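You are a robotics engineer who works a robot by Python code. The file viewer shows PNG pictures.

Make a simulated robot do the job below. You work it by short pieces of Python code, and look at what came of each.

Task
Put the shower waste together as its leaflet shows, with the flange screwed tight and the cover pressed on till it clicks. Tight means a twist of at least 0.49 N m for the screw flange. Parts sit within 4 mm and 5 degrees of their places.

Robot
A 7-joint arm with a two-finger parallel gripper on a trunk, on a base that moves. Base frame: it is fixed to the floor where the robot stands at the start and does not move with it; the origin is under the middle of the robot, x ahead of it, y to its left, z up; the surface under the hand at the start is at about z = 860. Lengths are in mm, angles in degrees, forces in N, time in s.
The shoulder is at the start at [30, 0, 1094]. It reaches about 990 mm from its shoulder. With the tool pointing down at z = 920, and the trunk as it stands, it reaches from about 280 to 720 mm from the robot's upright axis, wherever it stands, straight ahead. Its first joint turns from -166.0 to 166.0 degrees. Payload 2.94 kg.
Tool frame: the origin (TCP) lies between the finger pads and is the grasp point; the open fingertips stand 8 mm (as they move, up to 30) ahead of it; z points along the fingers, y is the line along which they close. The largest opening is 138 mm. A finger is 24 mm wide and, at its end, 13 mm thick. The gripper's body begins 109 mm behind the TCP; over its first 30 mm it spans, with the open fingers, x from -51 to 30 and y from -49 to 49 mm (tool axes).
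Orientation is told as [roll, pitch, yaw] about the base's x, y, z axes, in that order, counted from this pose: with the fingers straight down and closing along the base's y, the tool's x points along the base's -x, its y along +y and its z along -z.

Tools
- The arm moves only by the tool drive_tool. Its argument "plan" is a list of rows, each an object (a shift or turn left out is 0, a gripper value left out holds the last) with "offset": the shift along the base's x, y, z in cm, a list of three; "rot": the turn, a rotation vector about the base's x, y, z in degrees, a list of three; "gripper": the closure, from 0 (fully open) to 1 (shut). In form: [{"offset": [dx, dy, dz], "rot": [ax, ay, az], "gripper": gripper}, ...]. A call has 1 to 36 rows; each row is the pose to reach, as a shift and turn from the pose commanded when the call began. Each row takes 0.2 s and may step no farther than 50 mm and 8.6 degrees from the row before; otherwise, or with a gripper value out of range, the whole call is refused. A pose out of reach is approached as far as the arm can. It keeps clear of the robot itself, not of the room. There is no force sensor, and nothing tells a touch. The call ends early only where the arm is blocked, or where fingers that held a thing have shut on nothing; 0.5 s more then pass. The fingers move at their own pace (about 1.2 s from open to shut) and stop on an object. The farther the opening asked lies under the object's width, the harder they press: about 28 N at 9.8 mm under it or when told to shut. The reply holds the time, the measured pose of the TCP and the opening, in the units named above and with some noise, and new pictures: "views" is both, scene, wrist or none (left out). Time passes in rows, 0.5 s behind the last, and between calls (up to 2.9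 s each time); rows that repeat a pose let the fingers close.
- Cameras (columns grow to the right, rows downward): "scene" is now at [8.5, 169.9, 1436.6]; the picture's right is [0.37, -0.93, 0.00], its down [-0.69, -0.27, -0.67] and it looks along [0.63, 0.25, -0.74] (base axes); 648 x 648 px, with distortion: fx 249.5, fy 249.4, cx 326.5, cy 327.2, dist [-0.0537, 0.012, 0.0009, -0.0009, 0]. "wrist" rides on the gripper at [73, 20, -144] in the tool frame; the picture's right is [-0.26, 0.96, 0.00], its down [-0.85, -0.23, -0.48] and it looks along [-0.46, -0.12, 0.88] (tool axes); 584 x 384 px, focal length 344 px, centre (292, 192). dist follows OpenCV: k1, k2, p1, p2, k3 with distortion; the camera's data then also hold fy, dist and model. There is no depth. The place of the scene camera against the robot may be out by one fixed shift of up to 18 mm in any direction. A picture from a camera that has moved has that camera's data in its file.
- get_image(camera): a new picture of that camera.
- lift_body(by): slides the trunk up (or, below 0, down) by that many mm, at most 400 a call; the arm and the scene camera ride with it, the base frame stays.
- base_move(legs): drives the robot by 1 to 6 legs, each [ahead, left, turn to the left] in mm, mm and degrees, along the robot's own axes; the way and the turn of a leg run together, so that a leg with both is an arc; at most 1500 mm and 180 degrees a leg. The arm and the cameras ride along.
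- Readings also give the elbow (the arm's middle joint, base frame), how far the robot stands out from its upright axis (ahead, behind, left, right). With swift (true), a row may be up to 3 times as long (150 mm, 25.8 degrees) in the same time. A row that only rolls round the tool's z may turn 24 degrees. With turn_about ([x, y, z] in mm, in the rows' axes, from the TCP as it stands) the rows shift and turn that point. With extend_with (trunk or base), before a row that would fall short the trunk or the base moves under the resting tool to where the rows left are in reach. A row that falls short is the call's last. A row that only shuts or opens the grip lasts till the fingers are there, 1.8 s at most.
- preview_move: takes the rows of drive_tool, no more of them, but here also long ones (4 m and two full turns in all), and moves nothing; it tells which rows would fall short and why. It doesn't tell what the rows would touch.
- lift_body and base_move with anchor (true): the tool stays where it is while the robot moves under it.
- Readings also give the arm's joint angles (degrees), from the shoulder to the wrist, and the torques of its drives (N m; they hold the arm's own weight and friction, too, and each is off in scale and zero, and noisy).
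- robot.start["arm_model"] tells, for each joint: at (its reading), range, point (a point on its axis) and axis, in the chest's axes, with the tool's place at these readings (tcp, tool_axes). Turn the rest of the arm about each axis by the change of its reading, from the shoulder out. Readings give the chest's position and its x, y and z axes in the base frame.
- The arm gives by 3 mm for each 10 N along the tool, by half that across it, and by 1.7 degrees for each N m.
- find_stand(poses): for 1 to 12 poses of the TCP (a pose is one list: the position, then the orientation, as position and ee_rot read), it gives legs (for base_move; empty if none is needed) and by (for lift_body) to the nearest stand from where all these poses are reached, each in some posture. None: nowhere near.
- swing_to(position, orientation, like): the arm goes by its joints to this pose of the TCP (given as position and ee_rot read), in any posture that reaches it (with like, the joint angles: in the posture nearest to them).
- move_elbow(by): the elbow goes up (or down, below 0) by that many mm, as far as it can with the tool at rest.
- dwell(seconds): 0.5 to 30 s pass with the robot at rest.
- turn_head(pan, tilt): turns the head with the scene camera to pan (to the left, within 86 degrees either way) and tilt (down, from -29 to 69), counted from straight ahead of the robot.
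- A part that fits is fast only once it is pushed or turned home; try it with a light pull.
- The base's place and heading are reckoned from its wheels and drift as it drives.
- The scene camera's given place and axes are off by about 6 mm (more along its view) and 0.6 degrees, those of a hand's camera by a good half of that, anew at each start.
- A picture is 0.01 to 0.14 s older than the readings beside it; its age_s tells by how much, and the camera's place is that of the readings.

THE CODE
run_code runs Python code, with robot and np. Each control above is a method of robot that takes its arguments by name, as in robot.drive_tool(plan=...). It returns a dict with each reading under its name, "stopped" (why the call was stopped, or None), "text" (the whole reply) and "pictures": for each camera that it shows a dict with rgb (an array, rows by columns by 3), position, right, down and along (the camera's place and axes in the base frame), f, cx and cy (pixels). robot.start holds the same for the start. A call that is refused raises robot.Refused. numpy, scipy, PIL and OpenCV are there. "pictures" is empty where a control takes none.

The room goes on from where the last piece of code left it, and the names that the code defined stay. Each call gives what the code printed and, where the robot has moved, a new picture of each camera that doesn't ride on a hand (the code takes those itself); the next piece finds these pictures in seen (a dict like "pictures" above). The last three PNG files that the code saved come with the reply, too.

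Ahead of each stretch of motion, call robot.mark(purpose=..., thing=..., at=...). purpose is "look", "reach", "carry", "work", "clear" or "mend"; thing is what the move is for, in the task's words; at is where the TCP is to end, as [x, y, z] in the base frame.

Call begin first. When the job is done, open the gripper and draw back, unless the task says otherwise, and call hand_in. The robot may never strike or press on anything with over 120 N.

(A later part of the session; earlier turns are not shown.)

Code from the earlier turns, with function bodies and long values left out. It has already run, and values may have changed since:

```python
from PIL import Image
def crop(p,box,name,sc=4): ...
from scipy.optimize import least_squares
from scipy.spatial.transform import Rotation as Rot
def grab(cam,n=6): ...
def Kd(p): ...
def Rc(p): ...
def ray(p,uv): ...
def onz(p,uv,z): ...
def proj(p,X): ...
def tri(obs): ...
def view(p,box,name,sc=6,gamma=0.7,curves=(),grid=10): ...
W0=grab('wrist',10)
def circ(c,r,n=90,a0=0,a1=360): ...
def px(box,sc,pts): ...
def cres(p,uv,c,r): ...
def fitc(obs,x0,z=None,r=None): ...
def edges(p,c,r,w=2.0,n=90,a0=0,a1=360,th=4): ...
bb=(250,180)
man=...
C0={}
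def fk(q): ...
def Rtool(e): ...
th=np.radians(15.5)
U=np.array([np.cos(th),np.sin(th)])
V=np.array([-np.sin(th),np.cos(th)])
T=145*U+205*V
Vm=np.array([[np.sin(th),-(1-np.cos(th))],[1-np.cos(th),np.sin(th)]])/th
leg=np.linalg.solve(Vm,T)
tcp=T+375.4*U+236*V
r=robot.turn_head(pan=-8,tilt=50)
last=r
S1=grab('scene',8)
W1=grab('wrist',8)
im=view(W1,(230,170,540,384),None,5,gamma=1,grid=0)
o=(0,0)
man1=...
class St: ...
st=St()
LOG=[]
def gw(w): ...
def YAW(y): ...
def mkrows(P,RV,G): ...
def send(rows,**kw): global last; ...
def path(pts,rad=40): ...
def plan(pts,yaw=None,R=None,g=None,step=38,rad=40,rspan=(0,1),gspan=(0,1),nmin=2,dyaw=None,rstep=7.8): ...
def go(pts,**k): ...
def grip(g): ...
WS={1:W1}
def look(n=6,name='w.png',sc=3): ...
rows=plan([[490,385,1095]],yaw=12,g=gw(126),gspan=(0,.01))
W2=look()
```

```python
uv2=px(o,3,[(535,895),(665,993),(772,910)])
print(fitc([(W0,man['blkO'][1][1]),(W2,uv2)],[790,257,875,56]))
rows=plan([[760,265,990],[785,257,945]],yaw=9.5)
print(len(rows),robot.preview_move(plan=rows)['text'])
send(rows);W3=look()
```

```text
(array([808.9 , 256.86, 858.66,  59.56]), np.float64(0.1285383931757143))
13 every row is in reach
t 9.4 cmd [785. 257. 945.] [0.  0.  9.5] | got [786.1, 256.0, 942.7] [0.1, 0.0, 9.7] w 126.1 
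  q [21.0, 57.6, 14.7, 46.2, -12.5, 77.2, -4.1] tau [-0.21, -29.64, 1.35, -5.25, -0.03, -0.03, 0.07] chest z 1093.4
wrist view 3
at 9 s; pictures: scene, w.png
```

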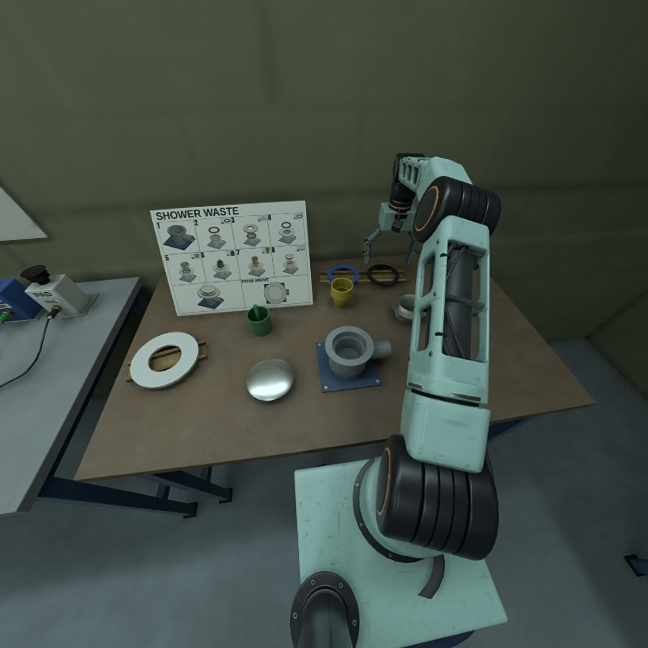

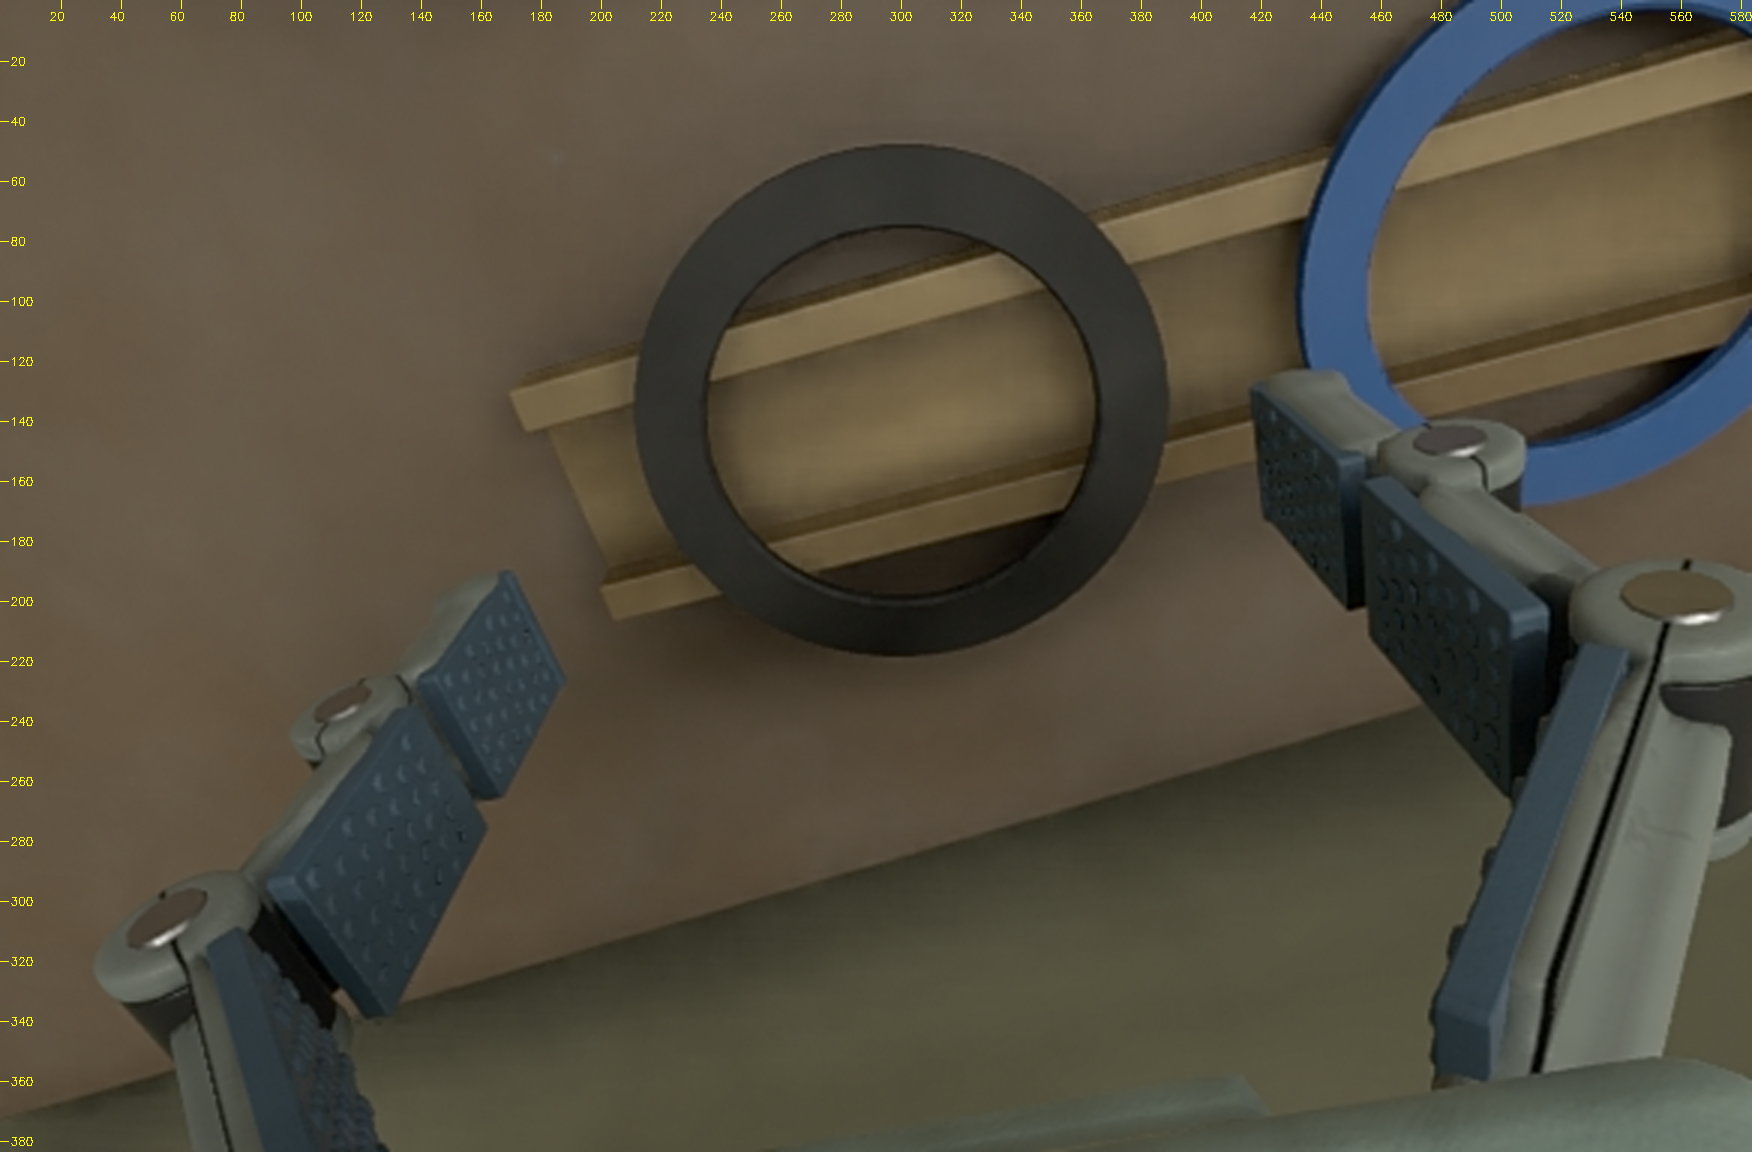

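```python
WS[0]=W0
for i in range(4):
    p=WS[i];Rt=Rtool(p['rd']['ee_rot']);print(i,Rt.T@(p['position']-p['rd']['position']),Rot.from_matrix(Rc(p)@Rt).as_rotvec(degrees=True))
RCT=Rot.from_matrix(np.array([Rc(WS[i])@Rtool(WS[i]['rd']['ee_rot']) for i in range(4)])).mean().as_matrix()  # rows: cam axes in tool
PCT=np.mean([Rtool(WS[i]['rd']['ee_rot']).T@(WS[i]['position']-WS[i]['rd']['position']) for i in range(4)],0)
print(RCT.round(4).tolist(),PCT)
def blob(p,uv,r=6):
    g=p['rgbf'].mean(2);x,y=int(round(uv[0])),int(round(uv[1]));a=g[max(y-r,0):y+r+1,x-r:x+r+1];lo=np.percentile(a,25);hi=a.max()
    w=np.clip((a-lo)/(hi-lo)-.3,0,.4);yy,xx=np.mgrid[max(y-r,0):y+r+1,x-r:x+r+1];return np.array([(w*xx).sum(),(w*yy).sum()])/w.sum()
view(W3,(160,30,400,230),'a.png',6,gamma=.5)
view(W2,(150,240,380,340),'b.png',7,gamma=.55)
a=view(W3,(130,180,200,275),None,9,gamma=.55);b=view(W3,(405,115,475,210),None,9,gamma=.55);Image.fromarray(np.hstack([a,b])).save('c.png')
```

```text
0 [  73.68   19.72 -144.09] [  19.82   25.92 -102.65]
1 [  73.27   20.73 -143.77] [  20.18   26.07 -102.78]
2 [  71.61   20.06 -143.28] [  20.11   25.97 -102.67]
3 [  74.21   19.53 -144.77] [  19.99   26.14 -102.78]
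[[-0.2613, 0.9652, -0.0014], [-0.8482, -0.2303, -0.4771], [-0.4608, -0.1235, 0.8789]] [  73.19   20.01 -143.98]
at 9 s; pictures: a.png, b.png, c.png
```

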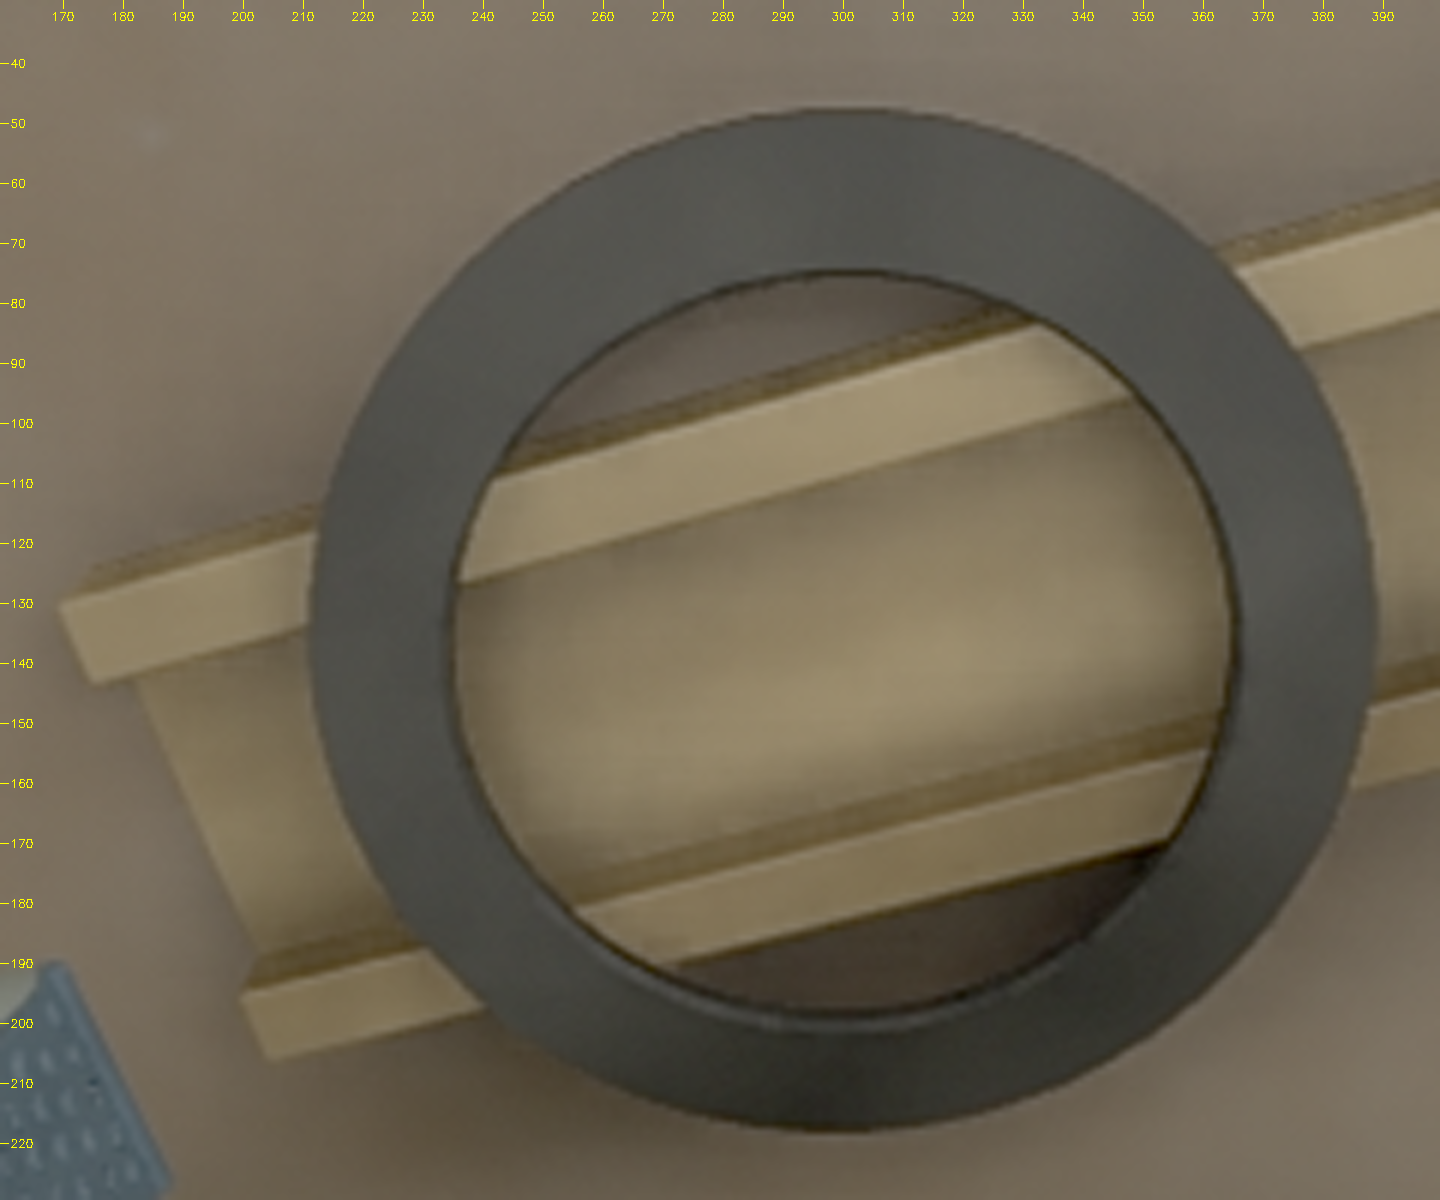

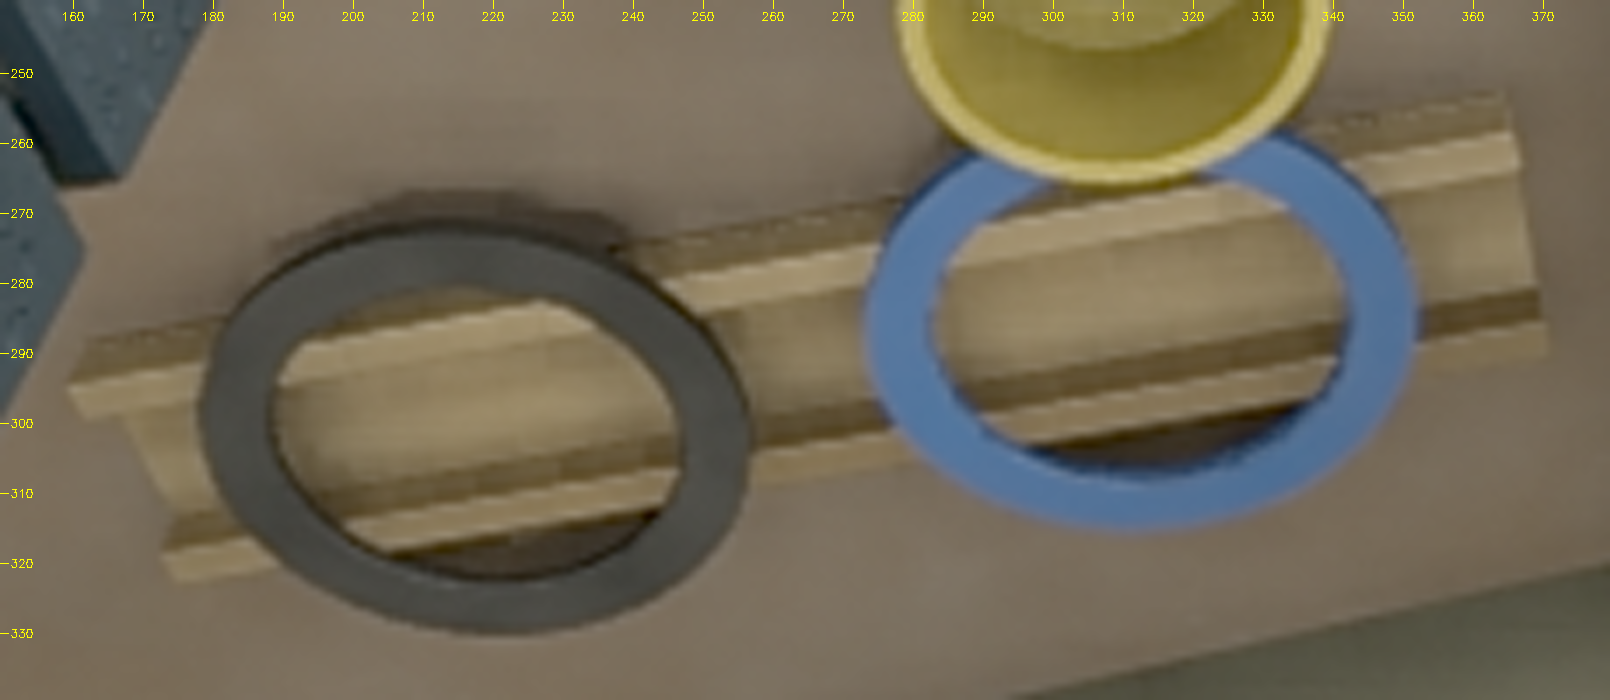

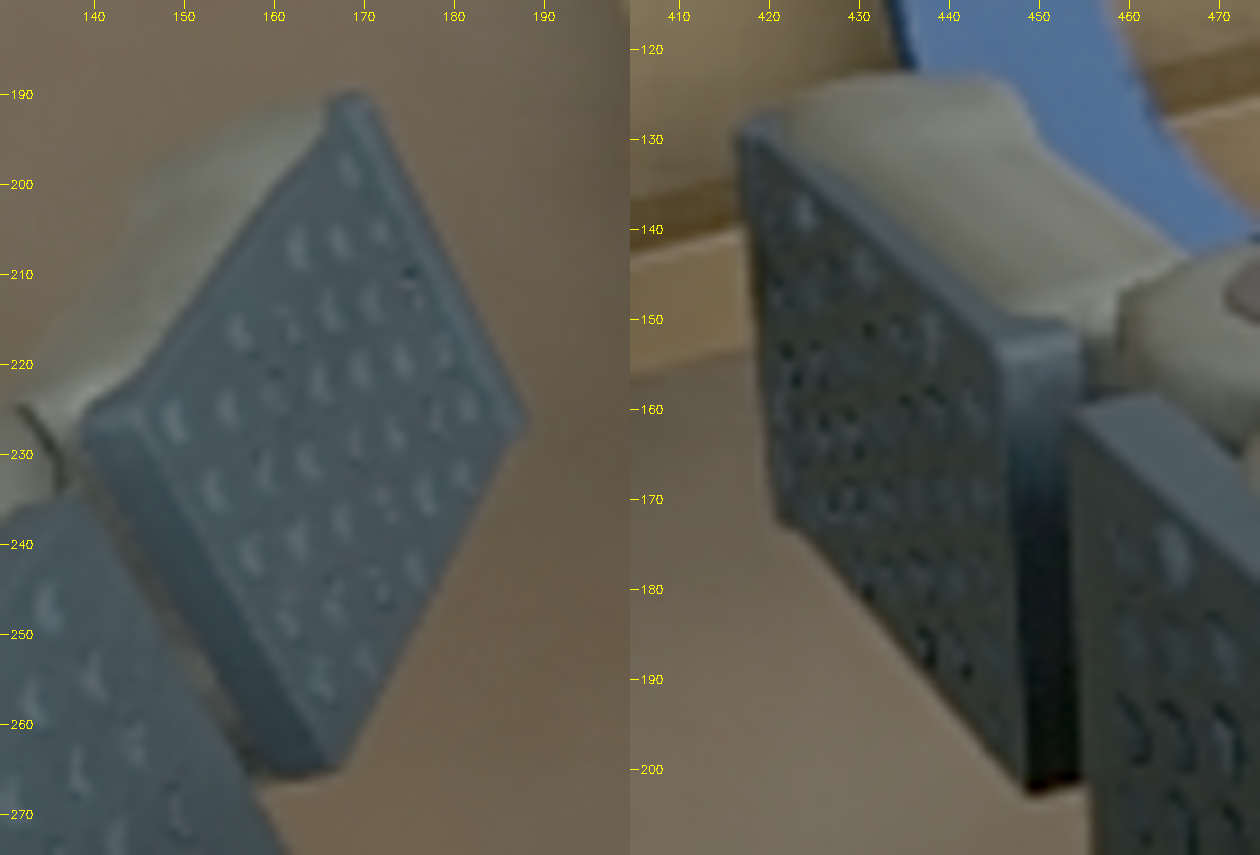

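```python
PCT=np.array([73.1,20.0,-144.0])
def toolpose(p):
    Rt=Rc(p).T@RCT; u,_,vt=np.linalg.svd(Rt);Rt=u@vt
    return p['position']-Rt@PCT,Rt
PTS={ # name: {view: uv}
'bA':{0:blob(W0,(319.5,66)),1:blob(W1,(59.5,64),5)},
'bB':{0:blob(W0,(416.8,6.2)),1:blob(W1,(153,34.5))},
'bC':{0:blob(W0,(363.5,148.8),5),2:blob(W2,(225,100.5))},
'bD':{1:blob(W1,(195,133.5)),2:blob(W2,(342.5,59.5))},
'r1':{0:px(bb,6,(394,738)),2:px((150,240),7,(68,387)),3:px((160,30),6,(58,604))},
'r2':{0:px(bb,6,(470,869)),2:px((150,240),7,(175,585)),3:px((160,30),6,(271,1061))},
'r3':{0:px(bb,6,(455,848)),2:px((150,240),7,(159,551)),3:px((160,30),6,(240,993))},
'r4':{0:px(bb,6,(409,764)),2:px((150,240),7,(86,421)),3:px((160,30),6,(94,686))},
'stem':{1:px((280,120),9,(423,626)),2:px(o,3,(1705,336))},
}
CIR={ # name: {view: uv[]}
'bodyO':{0:man['bodyO'][1][1],1:man1['bodyO'],2:px(o,3,[(525,30),(770,282),(982,50),(595,205),(915,218)])},
'bodyI':{0:man['bodyI'][1][1],1:man1['bodyI'],2:px(o,3,[(594,35),(768,219),(919,50)])},
'yel':{0:man['yel'][1][1],1:man1['yel'][:3],2:px(o,3,[(834,722),(928,648),(1021,720),(928,799)])},
'grT':{1:px((280,120),9,[(178,520),(405,309),(624,500),(395,712)]),2:px(o,3,[(1518,335),(1660,198),(1740,272),(1595,409)])},
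'bluO':{0:man['bluO'][1][1],1:man1['bluO'],2:px((150,240),7,[(866,320),(1140,533),(1419,320)]),3:px(o,3,[(1303,295),(1540,504),(1700,420),(1475,5)])},
'blkO':{0:man['blkO'][1][1],2:px((150,240),7,[(200,420),(510,637),(753,450)]),3:px((160,30),6,[(307,630),(845,106),(1380,630),(845,1134)])},
}
TIPS={137.9:np.array([(156.0,197.2),(175.3,234.8),(433.4,129.0),(437.2,174.6)]),126.1:np.array([(170.2,189.2),(188.3,226.4),(416.0,128.4),(421.0,172.6)])}
X0={}
def wcam(p,cal,dp=np.zeros(6),base=None):
    t,Rt=toolpose(p)
    if 'rd' in p and p.get('mix',True):
        t=(t+np.array(p['rd']['position']))/2; Rt=Rot.from_matrix(np.array([Rt,Rtool(p['rd']['ee_rot'])])).mean().as_matrix()
    Rt=Rot.from_rotvec(dp[3:],degrees=True).as_matrix()@Rt;t=t+dp[:3]
    if base is not None:
        B=YAW(base[2]).as_matrix();t=B@t+[base[0],base[1],0];Rt=B@Rt
    R=(Rot.from_rotvec(cal[3:6],degrees=True).as_matrix()@RCT)@Rt.T
    q=dict(p);q.update(position=t+Rt@(PCT+cal[:3]),right=R[0],down=R[1],along=R[2],tcp=t,Rt=Rt,cx=291.5,cy=191.5);return q
def tcam(cal,p=W0):
    R=Rot.from_rotvec(cal[3:6],degrees=True).as_matrix()@RCT
    q=dict(p);q.update(position=PCT+cal[:3],right=R[0],down=R[1],along=R[2],cx=291.5,cy=191.5);return q
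def BA(usetips=True,show=True):
    global CAL,CAM,X0
    views=sorted({v for d in list(PTS.values())+list(CIR.values()) for v in d})
    init={'cal':np.zeros(6),'base':np.zeros(3),'a':np.array([11.5,0.])}
    for v in views: init['v%d'%v]=np.zeros(6)
    for w in TIPS: init['t%s'%w]=np.array([10.])
    for k,d in PTS.items(): init[k]=tri([(WS[v],uv) for v,uv in d.items()])[0]
    for k,d in CIR.items():
        if k in X0: init[k]=X0[k]; continue
        ob=[(WS[v],uv) for v,uv in d.items()];init[k]=fitc(ob,np.r_[onz(*ob[0],900).mean(0),45])[0]
    ks=list(init);ix=np.cumsum([0]+[len(init[k]) for k in ks])
    un=lambda x:{k:x[ix[i]:ix[i+1]] for i,k in enumerate(ks)}
    def cams(X): return {v:wcam(WS[v],X['cal'],X['v%d'%v],X['base'] if v==0 else None) for v in views}
    def f(x):
        X=un(x);c=cams(X);R=[X['cal']/[2.5,2.5,3.5,.3,.3,.3],X['base']/[5,5,.5],(X['a']-[11.5,0])/[.5,.4]]
        for v in views:R.append(X['v%d'%v]/[.5,.5,.5,.06,.06,.06])
        for k,d in PTS.items():
            for v,uv in d.items():R.append((proj(c[v],X[k])[0]-uv)/.3)
        for k,d in CIR.items():
            for v,uv in d.items():R.append(cres(c[v],uv,X[k][:3],X[k][3])/.3/max(1,np.sqrt(len(uv)/10)))
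        if usetips:
            tc=tcam(X['cal'])
            for w,uv in TIPS.items():
                a=X['a'][0];h=w/2+X['a'][1];z=X['t%s'%w][0]
                R.append((proj(tc,[[a,-h,z],[-a,-h,z],[a,h,z],[-a,h,z]])-uv).ravel()/.5)
            R.append((X['t137.9']-7.8)/.6)
        return np.concatenate(R)
    s=least_squares(f,np.concatenate([init[k] for k in ks]),loss='soft_l1',f_scale=1.5)
    X0=un(s.x);sd=un(np.sqrt(np.diag(np.linalg.pinv(s.jac.T@s.jac))));CAL=X0['cal'];CAM=cams(X0)
    print('rms',np.sqrt(np.mean(s.fun**2)))
    if show:
        for k in ks:
            if show==2 or k[0]!='v':print(k,X0[k],'+-',sd[k])
BA(False);BA(True,2)
```

```text
code13:67: RuntimeWarning: invalid value encountered in sqrt
  X0=un(s.x);sd=un(np.sqrt(np.diag(np.linalg.pinv(s.jac.T@s.jac))));CAL=X0['cal'];CAM=cams(X0)
rms 1.7900798386062644
cal [ 0.18 -0.01  0.06 -0.2   0.15 -0.08] +- [2.48 2.47 3.5  0.1  0.1  0.13]
base [0.8  1.39 0.26] +- [1.18 1.63 0.12]
a [11.5  0. ] +- [0.5 0.4]
t137.9 [-40.1] +- [0.]
t126.1 [22.51] +- [nan]
bA [375.42 275.91 863.98] +- [2.55 2.61 3.92]
bB [339.79 401.73 865.21] +- [2.57 2.61 3.88]
bC [500.68 311.23 865.65] +- [2.65 2.57 3.97]
bD [465.46 437.38 865.2 ] +- [2.66 2.6  3.86]
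r1 [773.85 176.14 868.45] +- [2.64 2.62 3.75]
r2 [832.74 186.97 869.68] +- [2.77 2.65 3.83]
r3 [824.   184.64 867.88] +- [2.75 2.65 3.83]
r4 [783.09 178.18 869.76] +- [2.65 2.62 3.73]
stem [504.8  615.17 953.56] +- [2.74 2.68 3.69]
bodyO [420.57 356.26 940.68  58.7 ] +- [2.56 2.55 3.7  0.21]
bodyI [420.11 356.68 940.54  41.66] +- [2.56 2.55 3.71 0.17]
yel [641.23 395.11 935.08  33.63] +- [2.74 2.58 3.69 0.17]
grT [505.14 615.03 919.97  32.38] +- [2.75 2.68 3.69 0.15]
bluO [765.16 399.61 875.55  55.14] +- [2.7  2.64 3.63 0.18]
blkO [788.77 261.   875.3   57.62] +- [2.66 2.6  3.73 0.3 ]
rms 1.7242328701131844
cal [ 2.75 -0.28  0.24 -0.27  0.18  0.13] +- [0.53 0.35 1.06 0.1  0.1  0.07]
base [1.55 0.87 0.22] +- [0.99 1.57 0.12]
a [11.88 -0.09] +- [0.12 0.38]
v0 [ 0.02  0.01  0.04 -0.02  0.    0.  ] +- [0.5  0.5  0.45 0.06 0.05 0.06]
v1 [ 0.05 -0.06 -0.19 -0.03 -0.01  0.02] +- [0.44 0.45 0.47 0.06 0.05 0.05]
v2 [-0.38 -0.33  0.11 -0.    0.03 -0.04] +- [0.41 0.42 0.38 0.05 0.05 0.05]
v3 [ 0.3   0.4   0.03  0.08 -0.01 -0.03] +- [0.53 0.53 0.47 0.09 0.06 0.06]
t137.9 [7.8] +- [0.59]
t126.1 [13.52] +- [0.68]
bA [372.92 274.29 864.51] +- [0.75 0.87 2.03]
bB [337.02 399.88 865.46] +- [0.72 0.65 1.99]
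bC [497.99 309.87 865.81] +- [0.9  0.64 2.14]
bD [462.49 435.83 865.09] +- [0.79 0.55 1.95]
r1 [771.35 175.53 868.41] +- [0.92 0.79 1.69]
r2 [830.21 186.5  869.47] +- [1.23 0.83 1.84]
r3 [821.47 184.16 867.71] +- [1.18 0.84 1.83]
r4 [780.59 177.58 869.66] +- [0.95 0.79 1.63]
stem [501.49 613.85 952.9 ] +- [0.82 0.7  1.55]
bodyO [417.95 354.78 940.8   58.66] +- [0.67 0.55 1.59 0.21]
bodyI [417.49 355.2  940.68  41.62] +- [0.67 0.56 1.61 0.17]
yel [638.46 394.19 934.62  33.6 ] +- [1.   0.47 1.55 0.17]
grT [501.78 613.63 919.32  32.35] +- [0.81 0.66 1.56 0.15]
bluO [762.03 398.88 875.07  55.09] +- [0.85 0.59 1.39 0.18]
blkO [786.06 260.37 874.95  57.61] +- [0.9  0.59 1.61 0.31]
at 9 s; pictures: none, as the robot has not moved
```

```python
def resid():
    for k,d in PTS.items(): print(k,{v:(proj(CAM[v],X0[k])[0]-uv).round(1).tolist() for v,uv in d.items()})
    for k,d in CIR.items(): print(k,{v:(len(uv),round(float(np.sqrt(np.mean(cres(CAM[v],uv,X0[k][:3],X0[k][3])**2))),2)) for v,uv in d.items()})
resid()
def side(p,uv,x,outer=True):
    X=onz(p,uv,x[2]).reshape(-1,3);n=X[:,:2]-x[:2];n/=np.linalg.norm(n,axis=1)[:,None];d=p['position']-X
    s=(n*d[:,:2]).sum(1)/d[:,2]; return s if outer else -s   # >0: wall is visible
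def trace(p,x,w=1.5,hid=None,n=120,tol=.7,th=4):
    uv=edges(p,x[:3],x[3],w=w,n=n,th=th)
    if len(uv)<5:return uv
    if hid is not None: uv=uv[side(p,uv,x,hid=='o')<0.02]
    for i in range(3):
        y,_=fitc([(p,uv)],x,z=x[2]);e=cres(p,uv,y[:3],y[3]);uv=uv[np.abs(e)<tol*(2-.5*i)]
    return uv
for k,hid in (('bodyO',None),('bodyI',None),('yel',None),('grT',None),('bluO','o'),('blkO','o')):
    for v in CIR[k]: CIR[k][v]=trace(CAM[v],X0[k],hid=hid,w=2)
BA(True,1);resid()
view(CAM[3],(160,0,584,230),'a.png',4,gamma=.5,curves=[CIR['blkO'][3],CIR['bluO'][3],proj(CAM[3],circ(X0['blkO'],X0['blkO'][3]))])
view(CAM[2],(150,180,380,340),'b.png',7,gamma=.55,curves=[CIR['blkO'][2],CIR['bluO'][2],proj(CAM[2],circ(X0['blkO'],X0['blkO'][3])),CIR['yel'][2]]);
```

```text
bA {0: [-0.0, -0.0], 1: [-0.0, 0.0]}
bB {0: [0.0, 0.0], 1: [0.0, -0.0]}
bC {0: [0.0, -0.1], 2: [-0.0, 0.1]}
bD {1: [-0.1, -0.1], 2: [0.1, 0.1]}
r1 {0: [0.0, 0.6], 2: [-0.2, -0.4], 3: [0.1, -0.0]}
r2 {0: [0.0, -0.1], 2: [0.2, 0.1], 3: [-0.1, 0.0]}
r3 {0: [0.3, -0.2], 2: [0.1, 0.0], 3: [-0.2, 0.1]}
r4 {0: [-0.2, 0.1], 2: [-0.2, 0.0], 3: [0.2, -0.0]}
stem {1: [-0.1, -0.4], 2: [0.1, 0.2]}
bodyO {0: (4, 0.15), 1: (4, 0.17), 2: (5, 0.4)}
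bodyI {0: (4, 0.16), 1: (4, 0.23), 2: (3, 0.32)}
yel {0: (4, 0.14), 1: (3, 0.4), 2: (4, 0.27)}
grT {1: (4, 0.12), 2: (4, 0.07)}
bluO {0: (3, 0.3), 1: (3, 0.28), 2: (3, 0.33), 3: (4, 3.03)}
blkO {0: (3, 0.35), 2: (3, 0.38), 3: (4, 0.28)}
rms 0.23238990462050857
cal [ 2.91  0.01  0.38 -0.18  0.25  0.13] +- [0.52 0.31 1.06 0.09 0.08 0.07]
base [1.44 2.02 0.18] +- [0.88 1.31 0.1 ]
a [11.89 -0.1 ] +- [0.12 0.38]
t137.9 [7.79] +- [0.59]
t126.1 [13.51] +- [0.68]
bA [373.09 274.71 865.65] +- [0.72 0.77 1.78]
bB [337.39 400.04 866.4 ] +- [0.69 0.61 1.76]
bC [498.09 310.01 867.08] +- [0.85 0.6  2.  ]
bD [462.87 435.61 865.27] +- [0.75 0.52 1.81]
r1 [771.09 175.78 869.55] +- [0.9  0.75 1.64]
r2 [829.43 186.83 871.13] +- [1.15 0.78 1.69]
r3 [820.73 184.53 869.41] +- [1.12 0.79 1.71]
r4 [780.22 177.9  871.  ] +- [0.91 0.72 1.52]
stem [501.75 613.6  952.92] +- [0.77 0.65 1.47]
bodyO [417.94 355.   942.45  58.17] +- [0.63 0.51 1.4  0.15]
bodyI [417.85 355.27 941.18  41.58] +- [0.63 0.5  1.4  0.12]
yel [636.88 393.81 937.36  33.24] +- [0.79 0.42 1.31 0.1 ]
grT [502.15 613.26 919.58  32.09] +- [0.73 0.55 1.39 0.1 ]
bluO [761.17 398.27 876.52  55.3 ] +- [0.84 0.52 1.3  0.19]
blkO [786.36 260.07 875.57  57.33] +- [0.85 0.56 1.45 0.23]
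bA {0: [-0.0, -0.1], 1: [-0.0, 0.1]}
bB {0: [-0.0, -0.1], 1: [-0.0, 0.1]}
bC {0: [0.0, -0.0], 2: [-0.0, 0.0]}
bD {1: [-0.0, -0.1], 2: [0.0, 0.1]}
r1 {0: [0.1, 0.5], 2: [-0.1, -0.5], 3: [0.0, 0.0]}
r2 {0: [0.2, -0.1], 2: [0.2, -0.0], 3: [-0.2, 0.0]}
r3 {0: [0.4, -0.2], 2: [0.1, -0.0], 3: [-0.2, 0.1]}
r4 {0: [-0.1, 0.1], 2: [-0.2, -0.0], 3: [0.1, -0.0]}
stem {1: [-0.1, -0.4], 2: [0.1, 0.2]}
bodyO {0: (115, 0.14), 1: (116, 0.15), 2: (67, 0.15)}
bodyI {0: (118, 0.2), 1: (119, 0.27), 2: (62, 0.32)}
yel {0: (76, 0.13), 1: (71, 0.15), 2: (117, 0.14)}
grT {1: (76, 0.11), 2: (108, 0.14)}
bluO {0: (64, 0.14), 1: (64, 0.15), 2: (67, 0.12), 3: (20, 0.15)}
blkO {0: (63, 0.19), 2: (65, 0.17), 3: (88, 0.17)}
at 9 s; pictures: a.png, b.png
```

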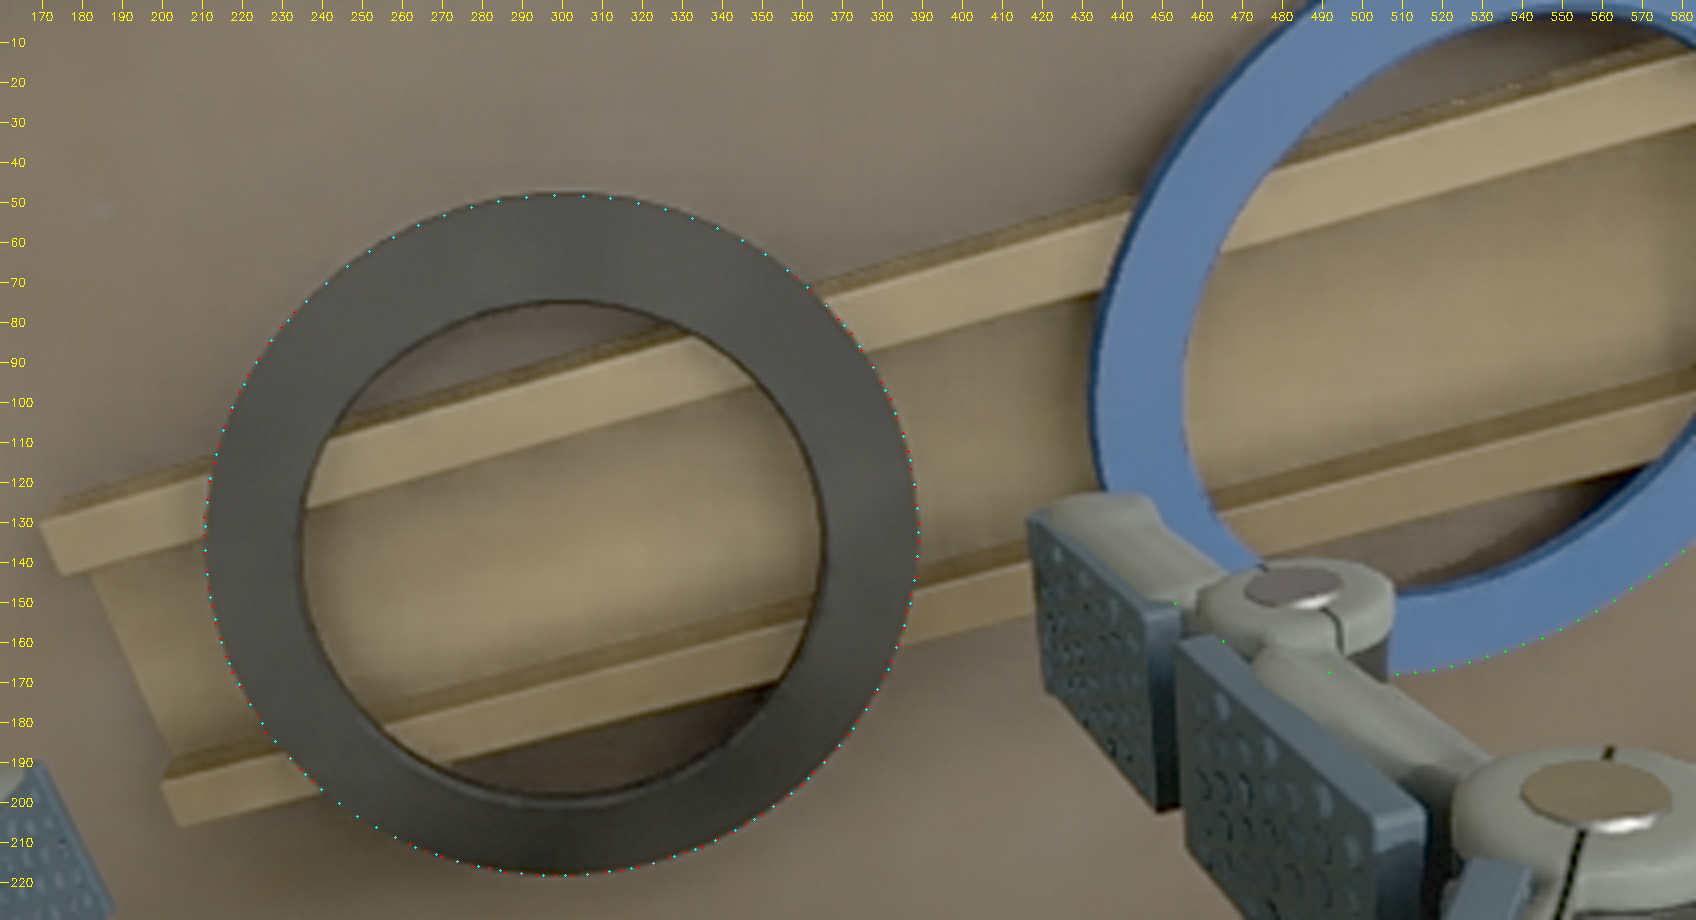

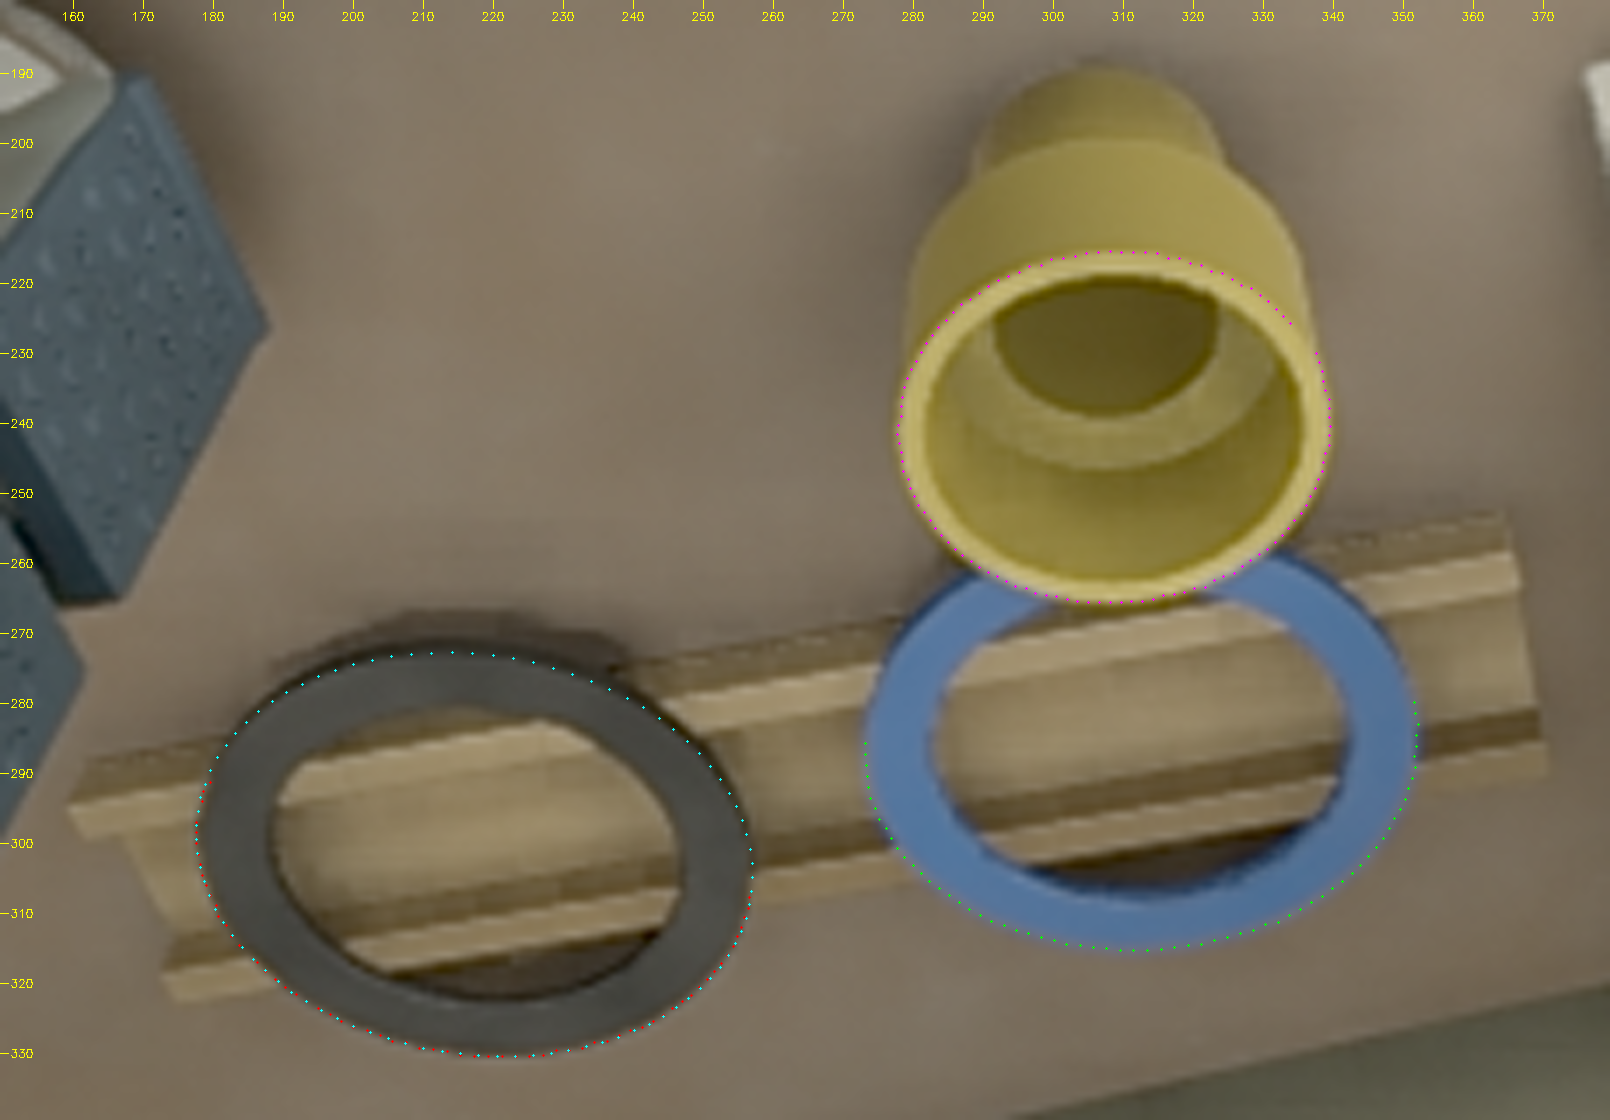

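```python
def cur(p=None): return wcam(p or WS[max(WS)],CAL)
off=CAM[3]['tcp']-st.p;print(off)
go([np.array([786.4,260.1,905])-off,np.array([786.4,260.1,887])-off],yaw=10.1,step=18,rad=10)
W4=look();c=cur();print(c['tcp'])
uv=trace(c,X0['blkO'],w=4,hid='o');print(len(uv),fitc([(c,uv)],X0['blkO'],r=X0['blkO'][3]))
```

```text
[ 0.93 -1.08 -1.83]
t 11.2 cmd [785.47 261.18 888.83] [ 0.   0.  10.1] | got [786.3, 261.4, 888.5] [0.1, -0.1, 10.0] w 126.1 
  q [20.6, 60.6, 14.0, 49.6, -12.8, 70.9, -3.7] tau [-0.34, -29.85, 1.44, -5.33, 0.04, -0.09, 0.06] chest z 1093.4
wrist view 4
[785.42 261.58 888.04]
88 (array([784.98, 260.53, 876.39,  57.33]), np.float64(0.11033451851990578))
at 11 s; pictures: scene, w.png
```

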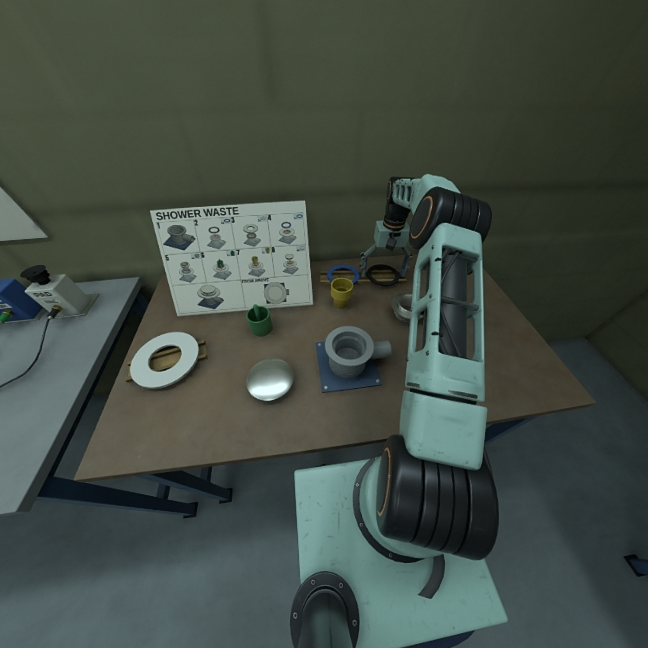

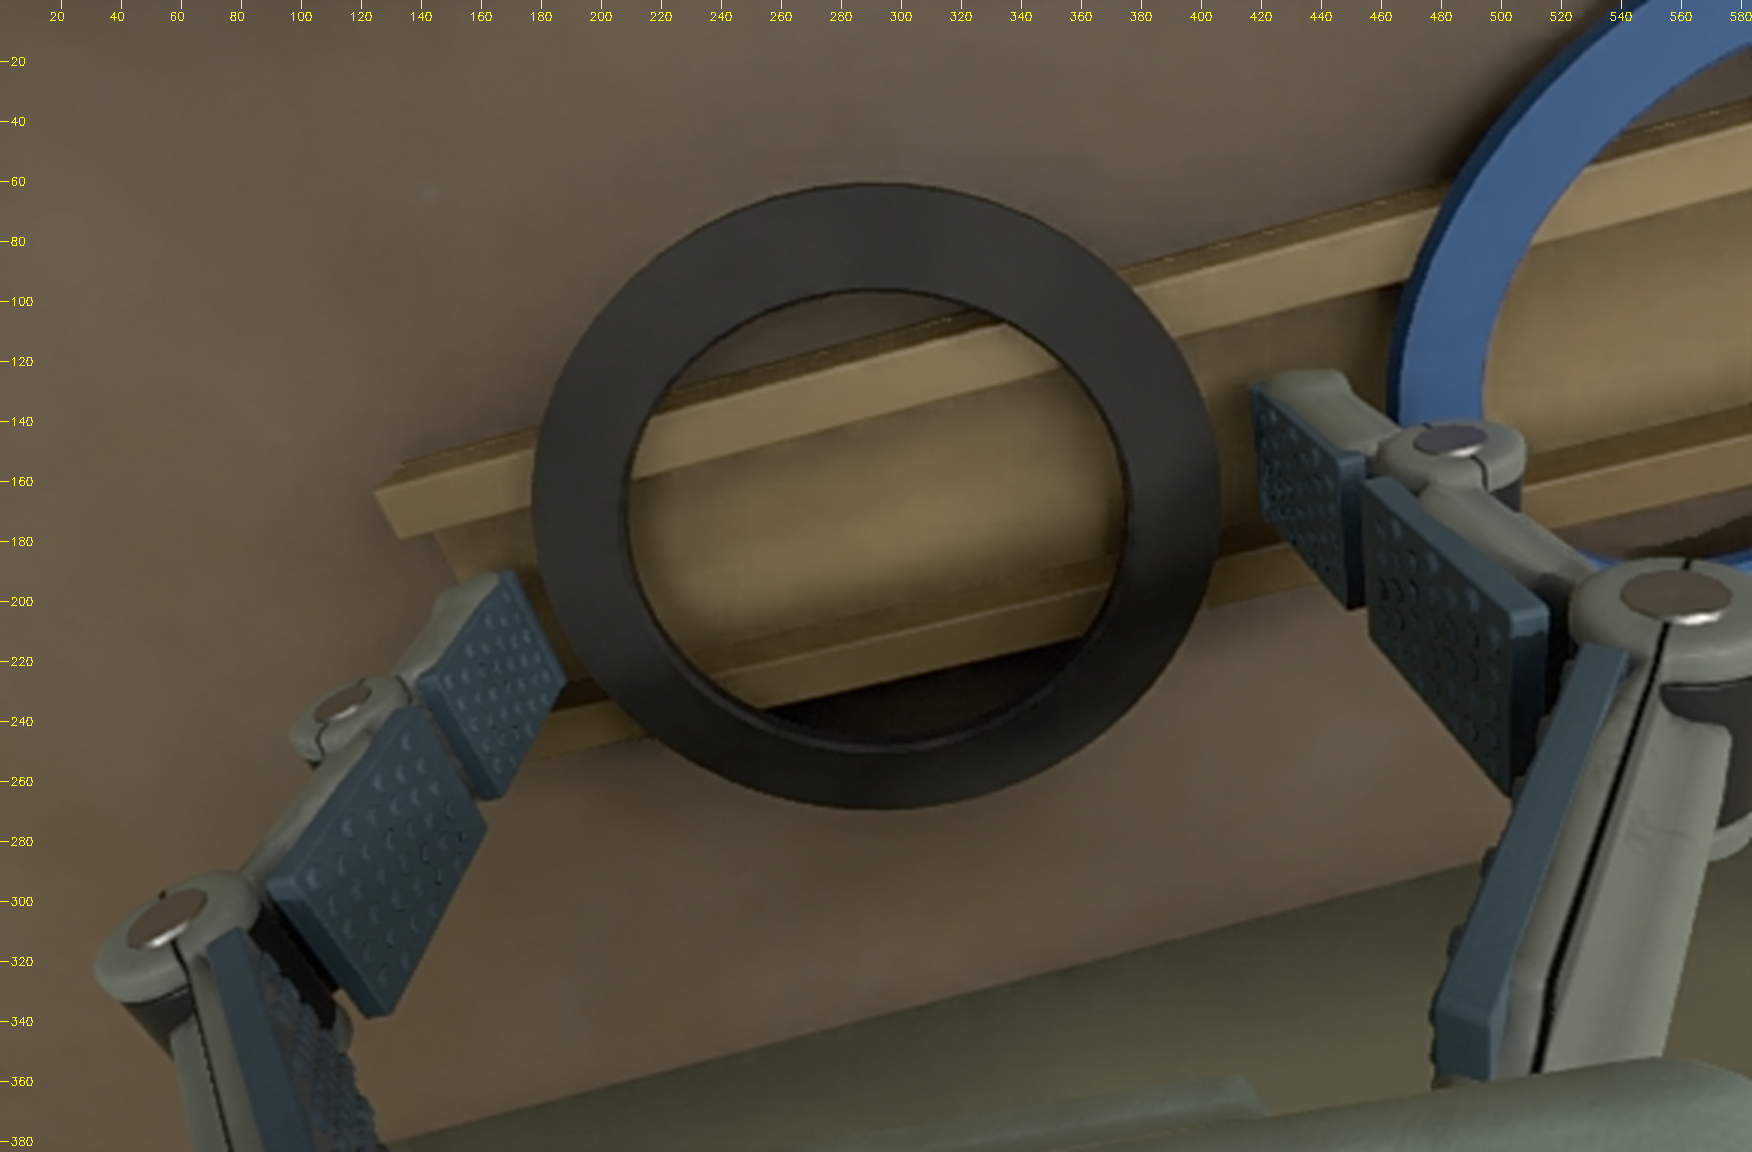

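```python
send([{'offset':[0,-.08,-.12],'rot':[0,0,0],'gripper':gw(122)},{'offset':[0,-.08,-.12],'rot':[0,0,0],'gripper':gw(109)}])
W5=look();tc=tcam(CAL,W5)
def flip(tc):  # tool camera in a z-up tool-aligned frame (x ahead, y left, z up), origin TCP
    F=np.diag([-1,1,-1.]);q=dict(tc)
    for k in ('position','right','down','along'):q[k]=F@tc[k]
    return q
def hc(p): return flip(tcam(CAL,p))
h=hc(W5);uv=trace(h,np.array([0,0,-10.5,57.33]),w=4,hid='o');print(len(uv),fitc([(h,uv)],[0,0,-10,57],r=57.33))
a=view(W5,(145,170,215,265),None,9,gamma=.55);b=view(W5,(385,112,455,207),None,9,gamma=.55);Image.fromarray(np.hstack([a,b])).save('c.png')
```

```text
t 12.0 cmd [785.47 260.38 887.63] [ 0.   0.  10.1] | got [787.2, 261.0, 888.1] [0.2, -0.2, 10.0] w 114.0 
  q [20.7, 60.6, 14.1, 49.5, -12.7, 70.9, -3.8] tau [0.62, -26.75, 1.52, -5.0, 0.02, -0.07, -0.06] chest z 1093.4
wrist view 5
78 (array([ -0.66,  -0.42, -11.92,  57.33]), np.float64(0.16264075634925618))
at 12 s; pictures: scene, w.png, c.png
```

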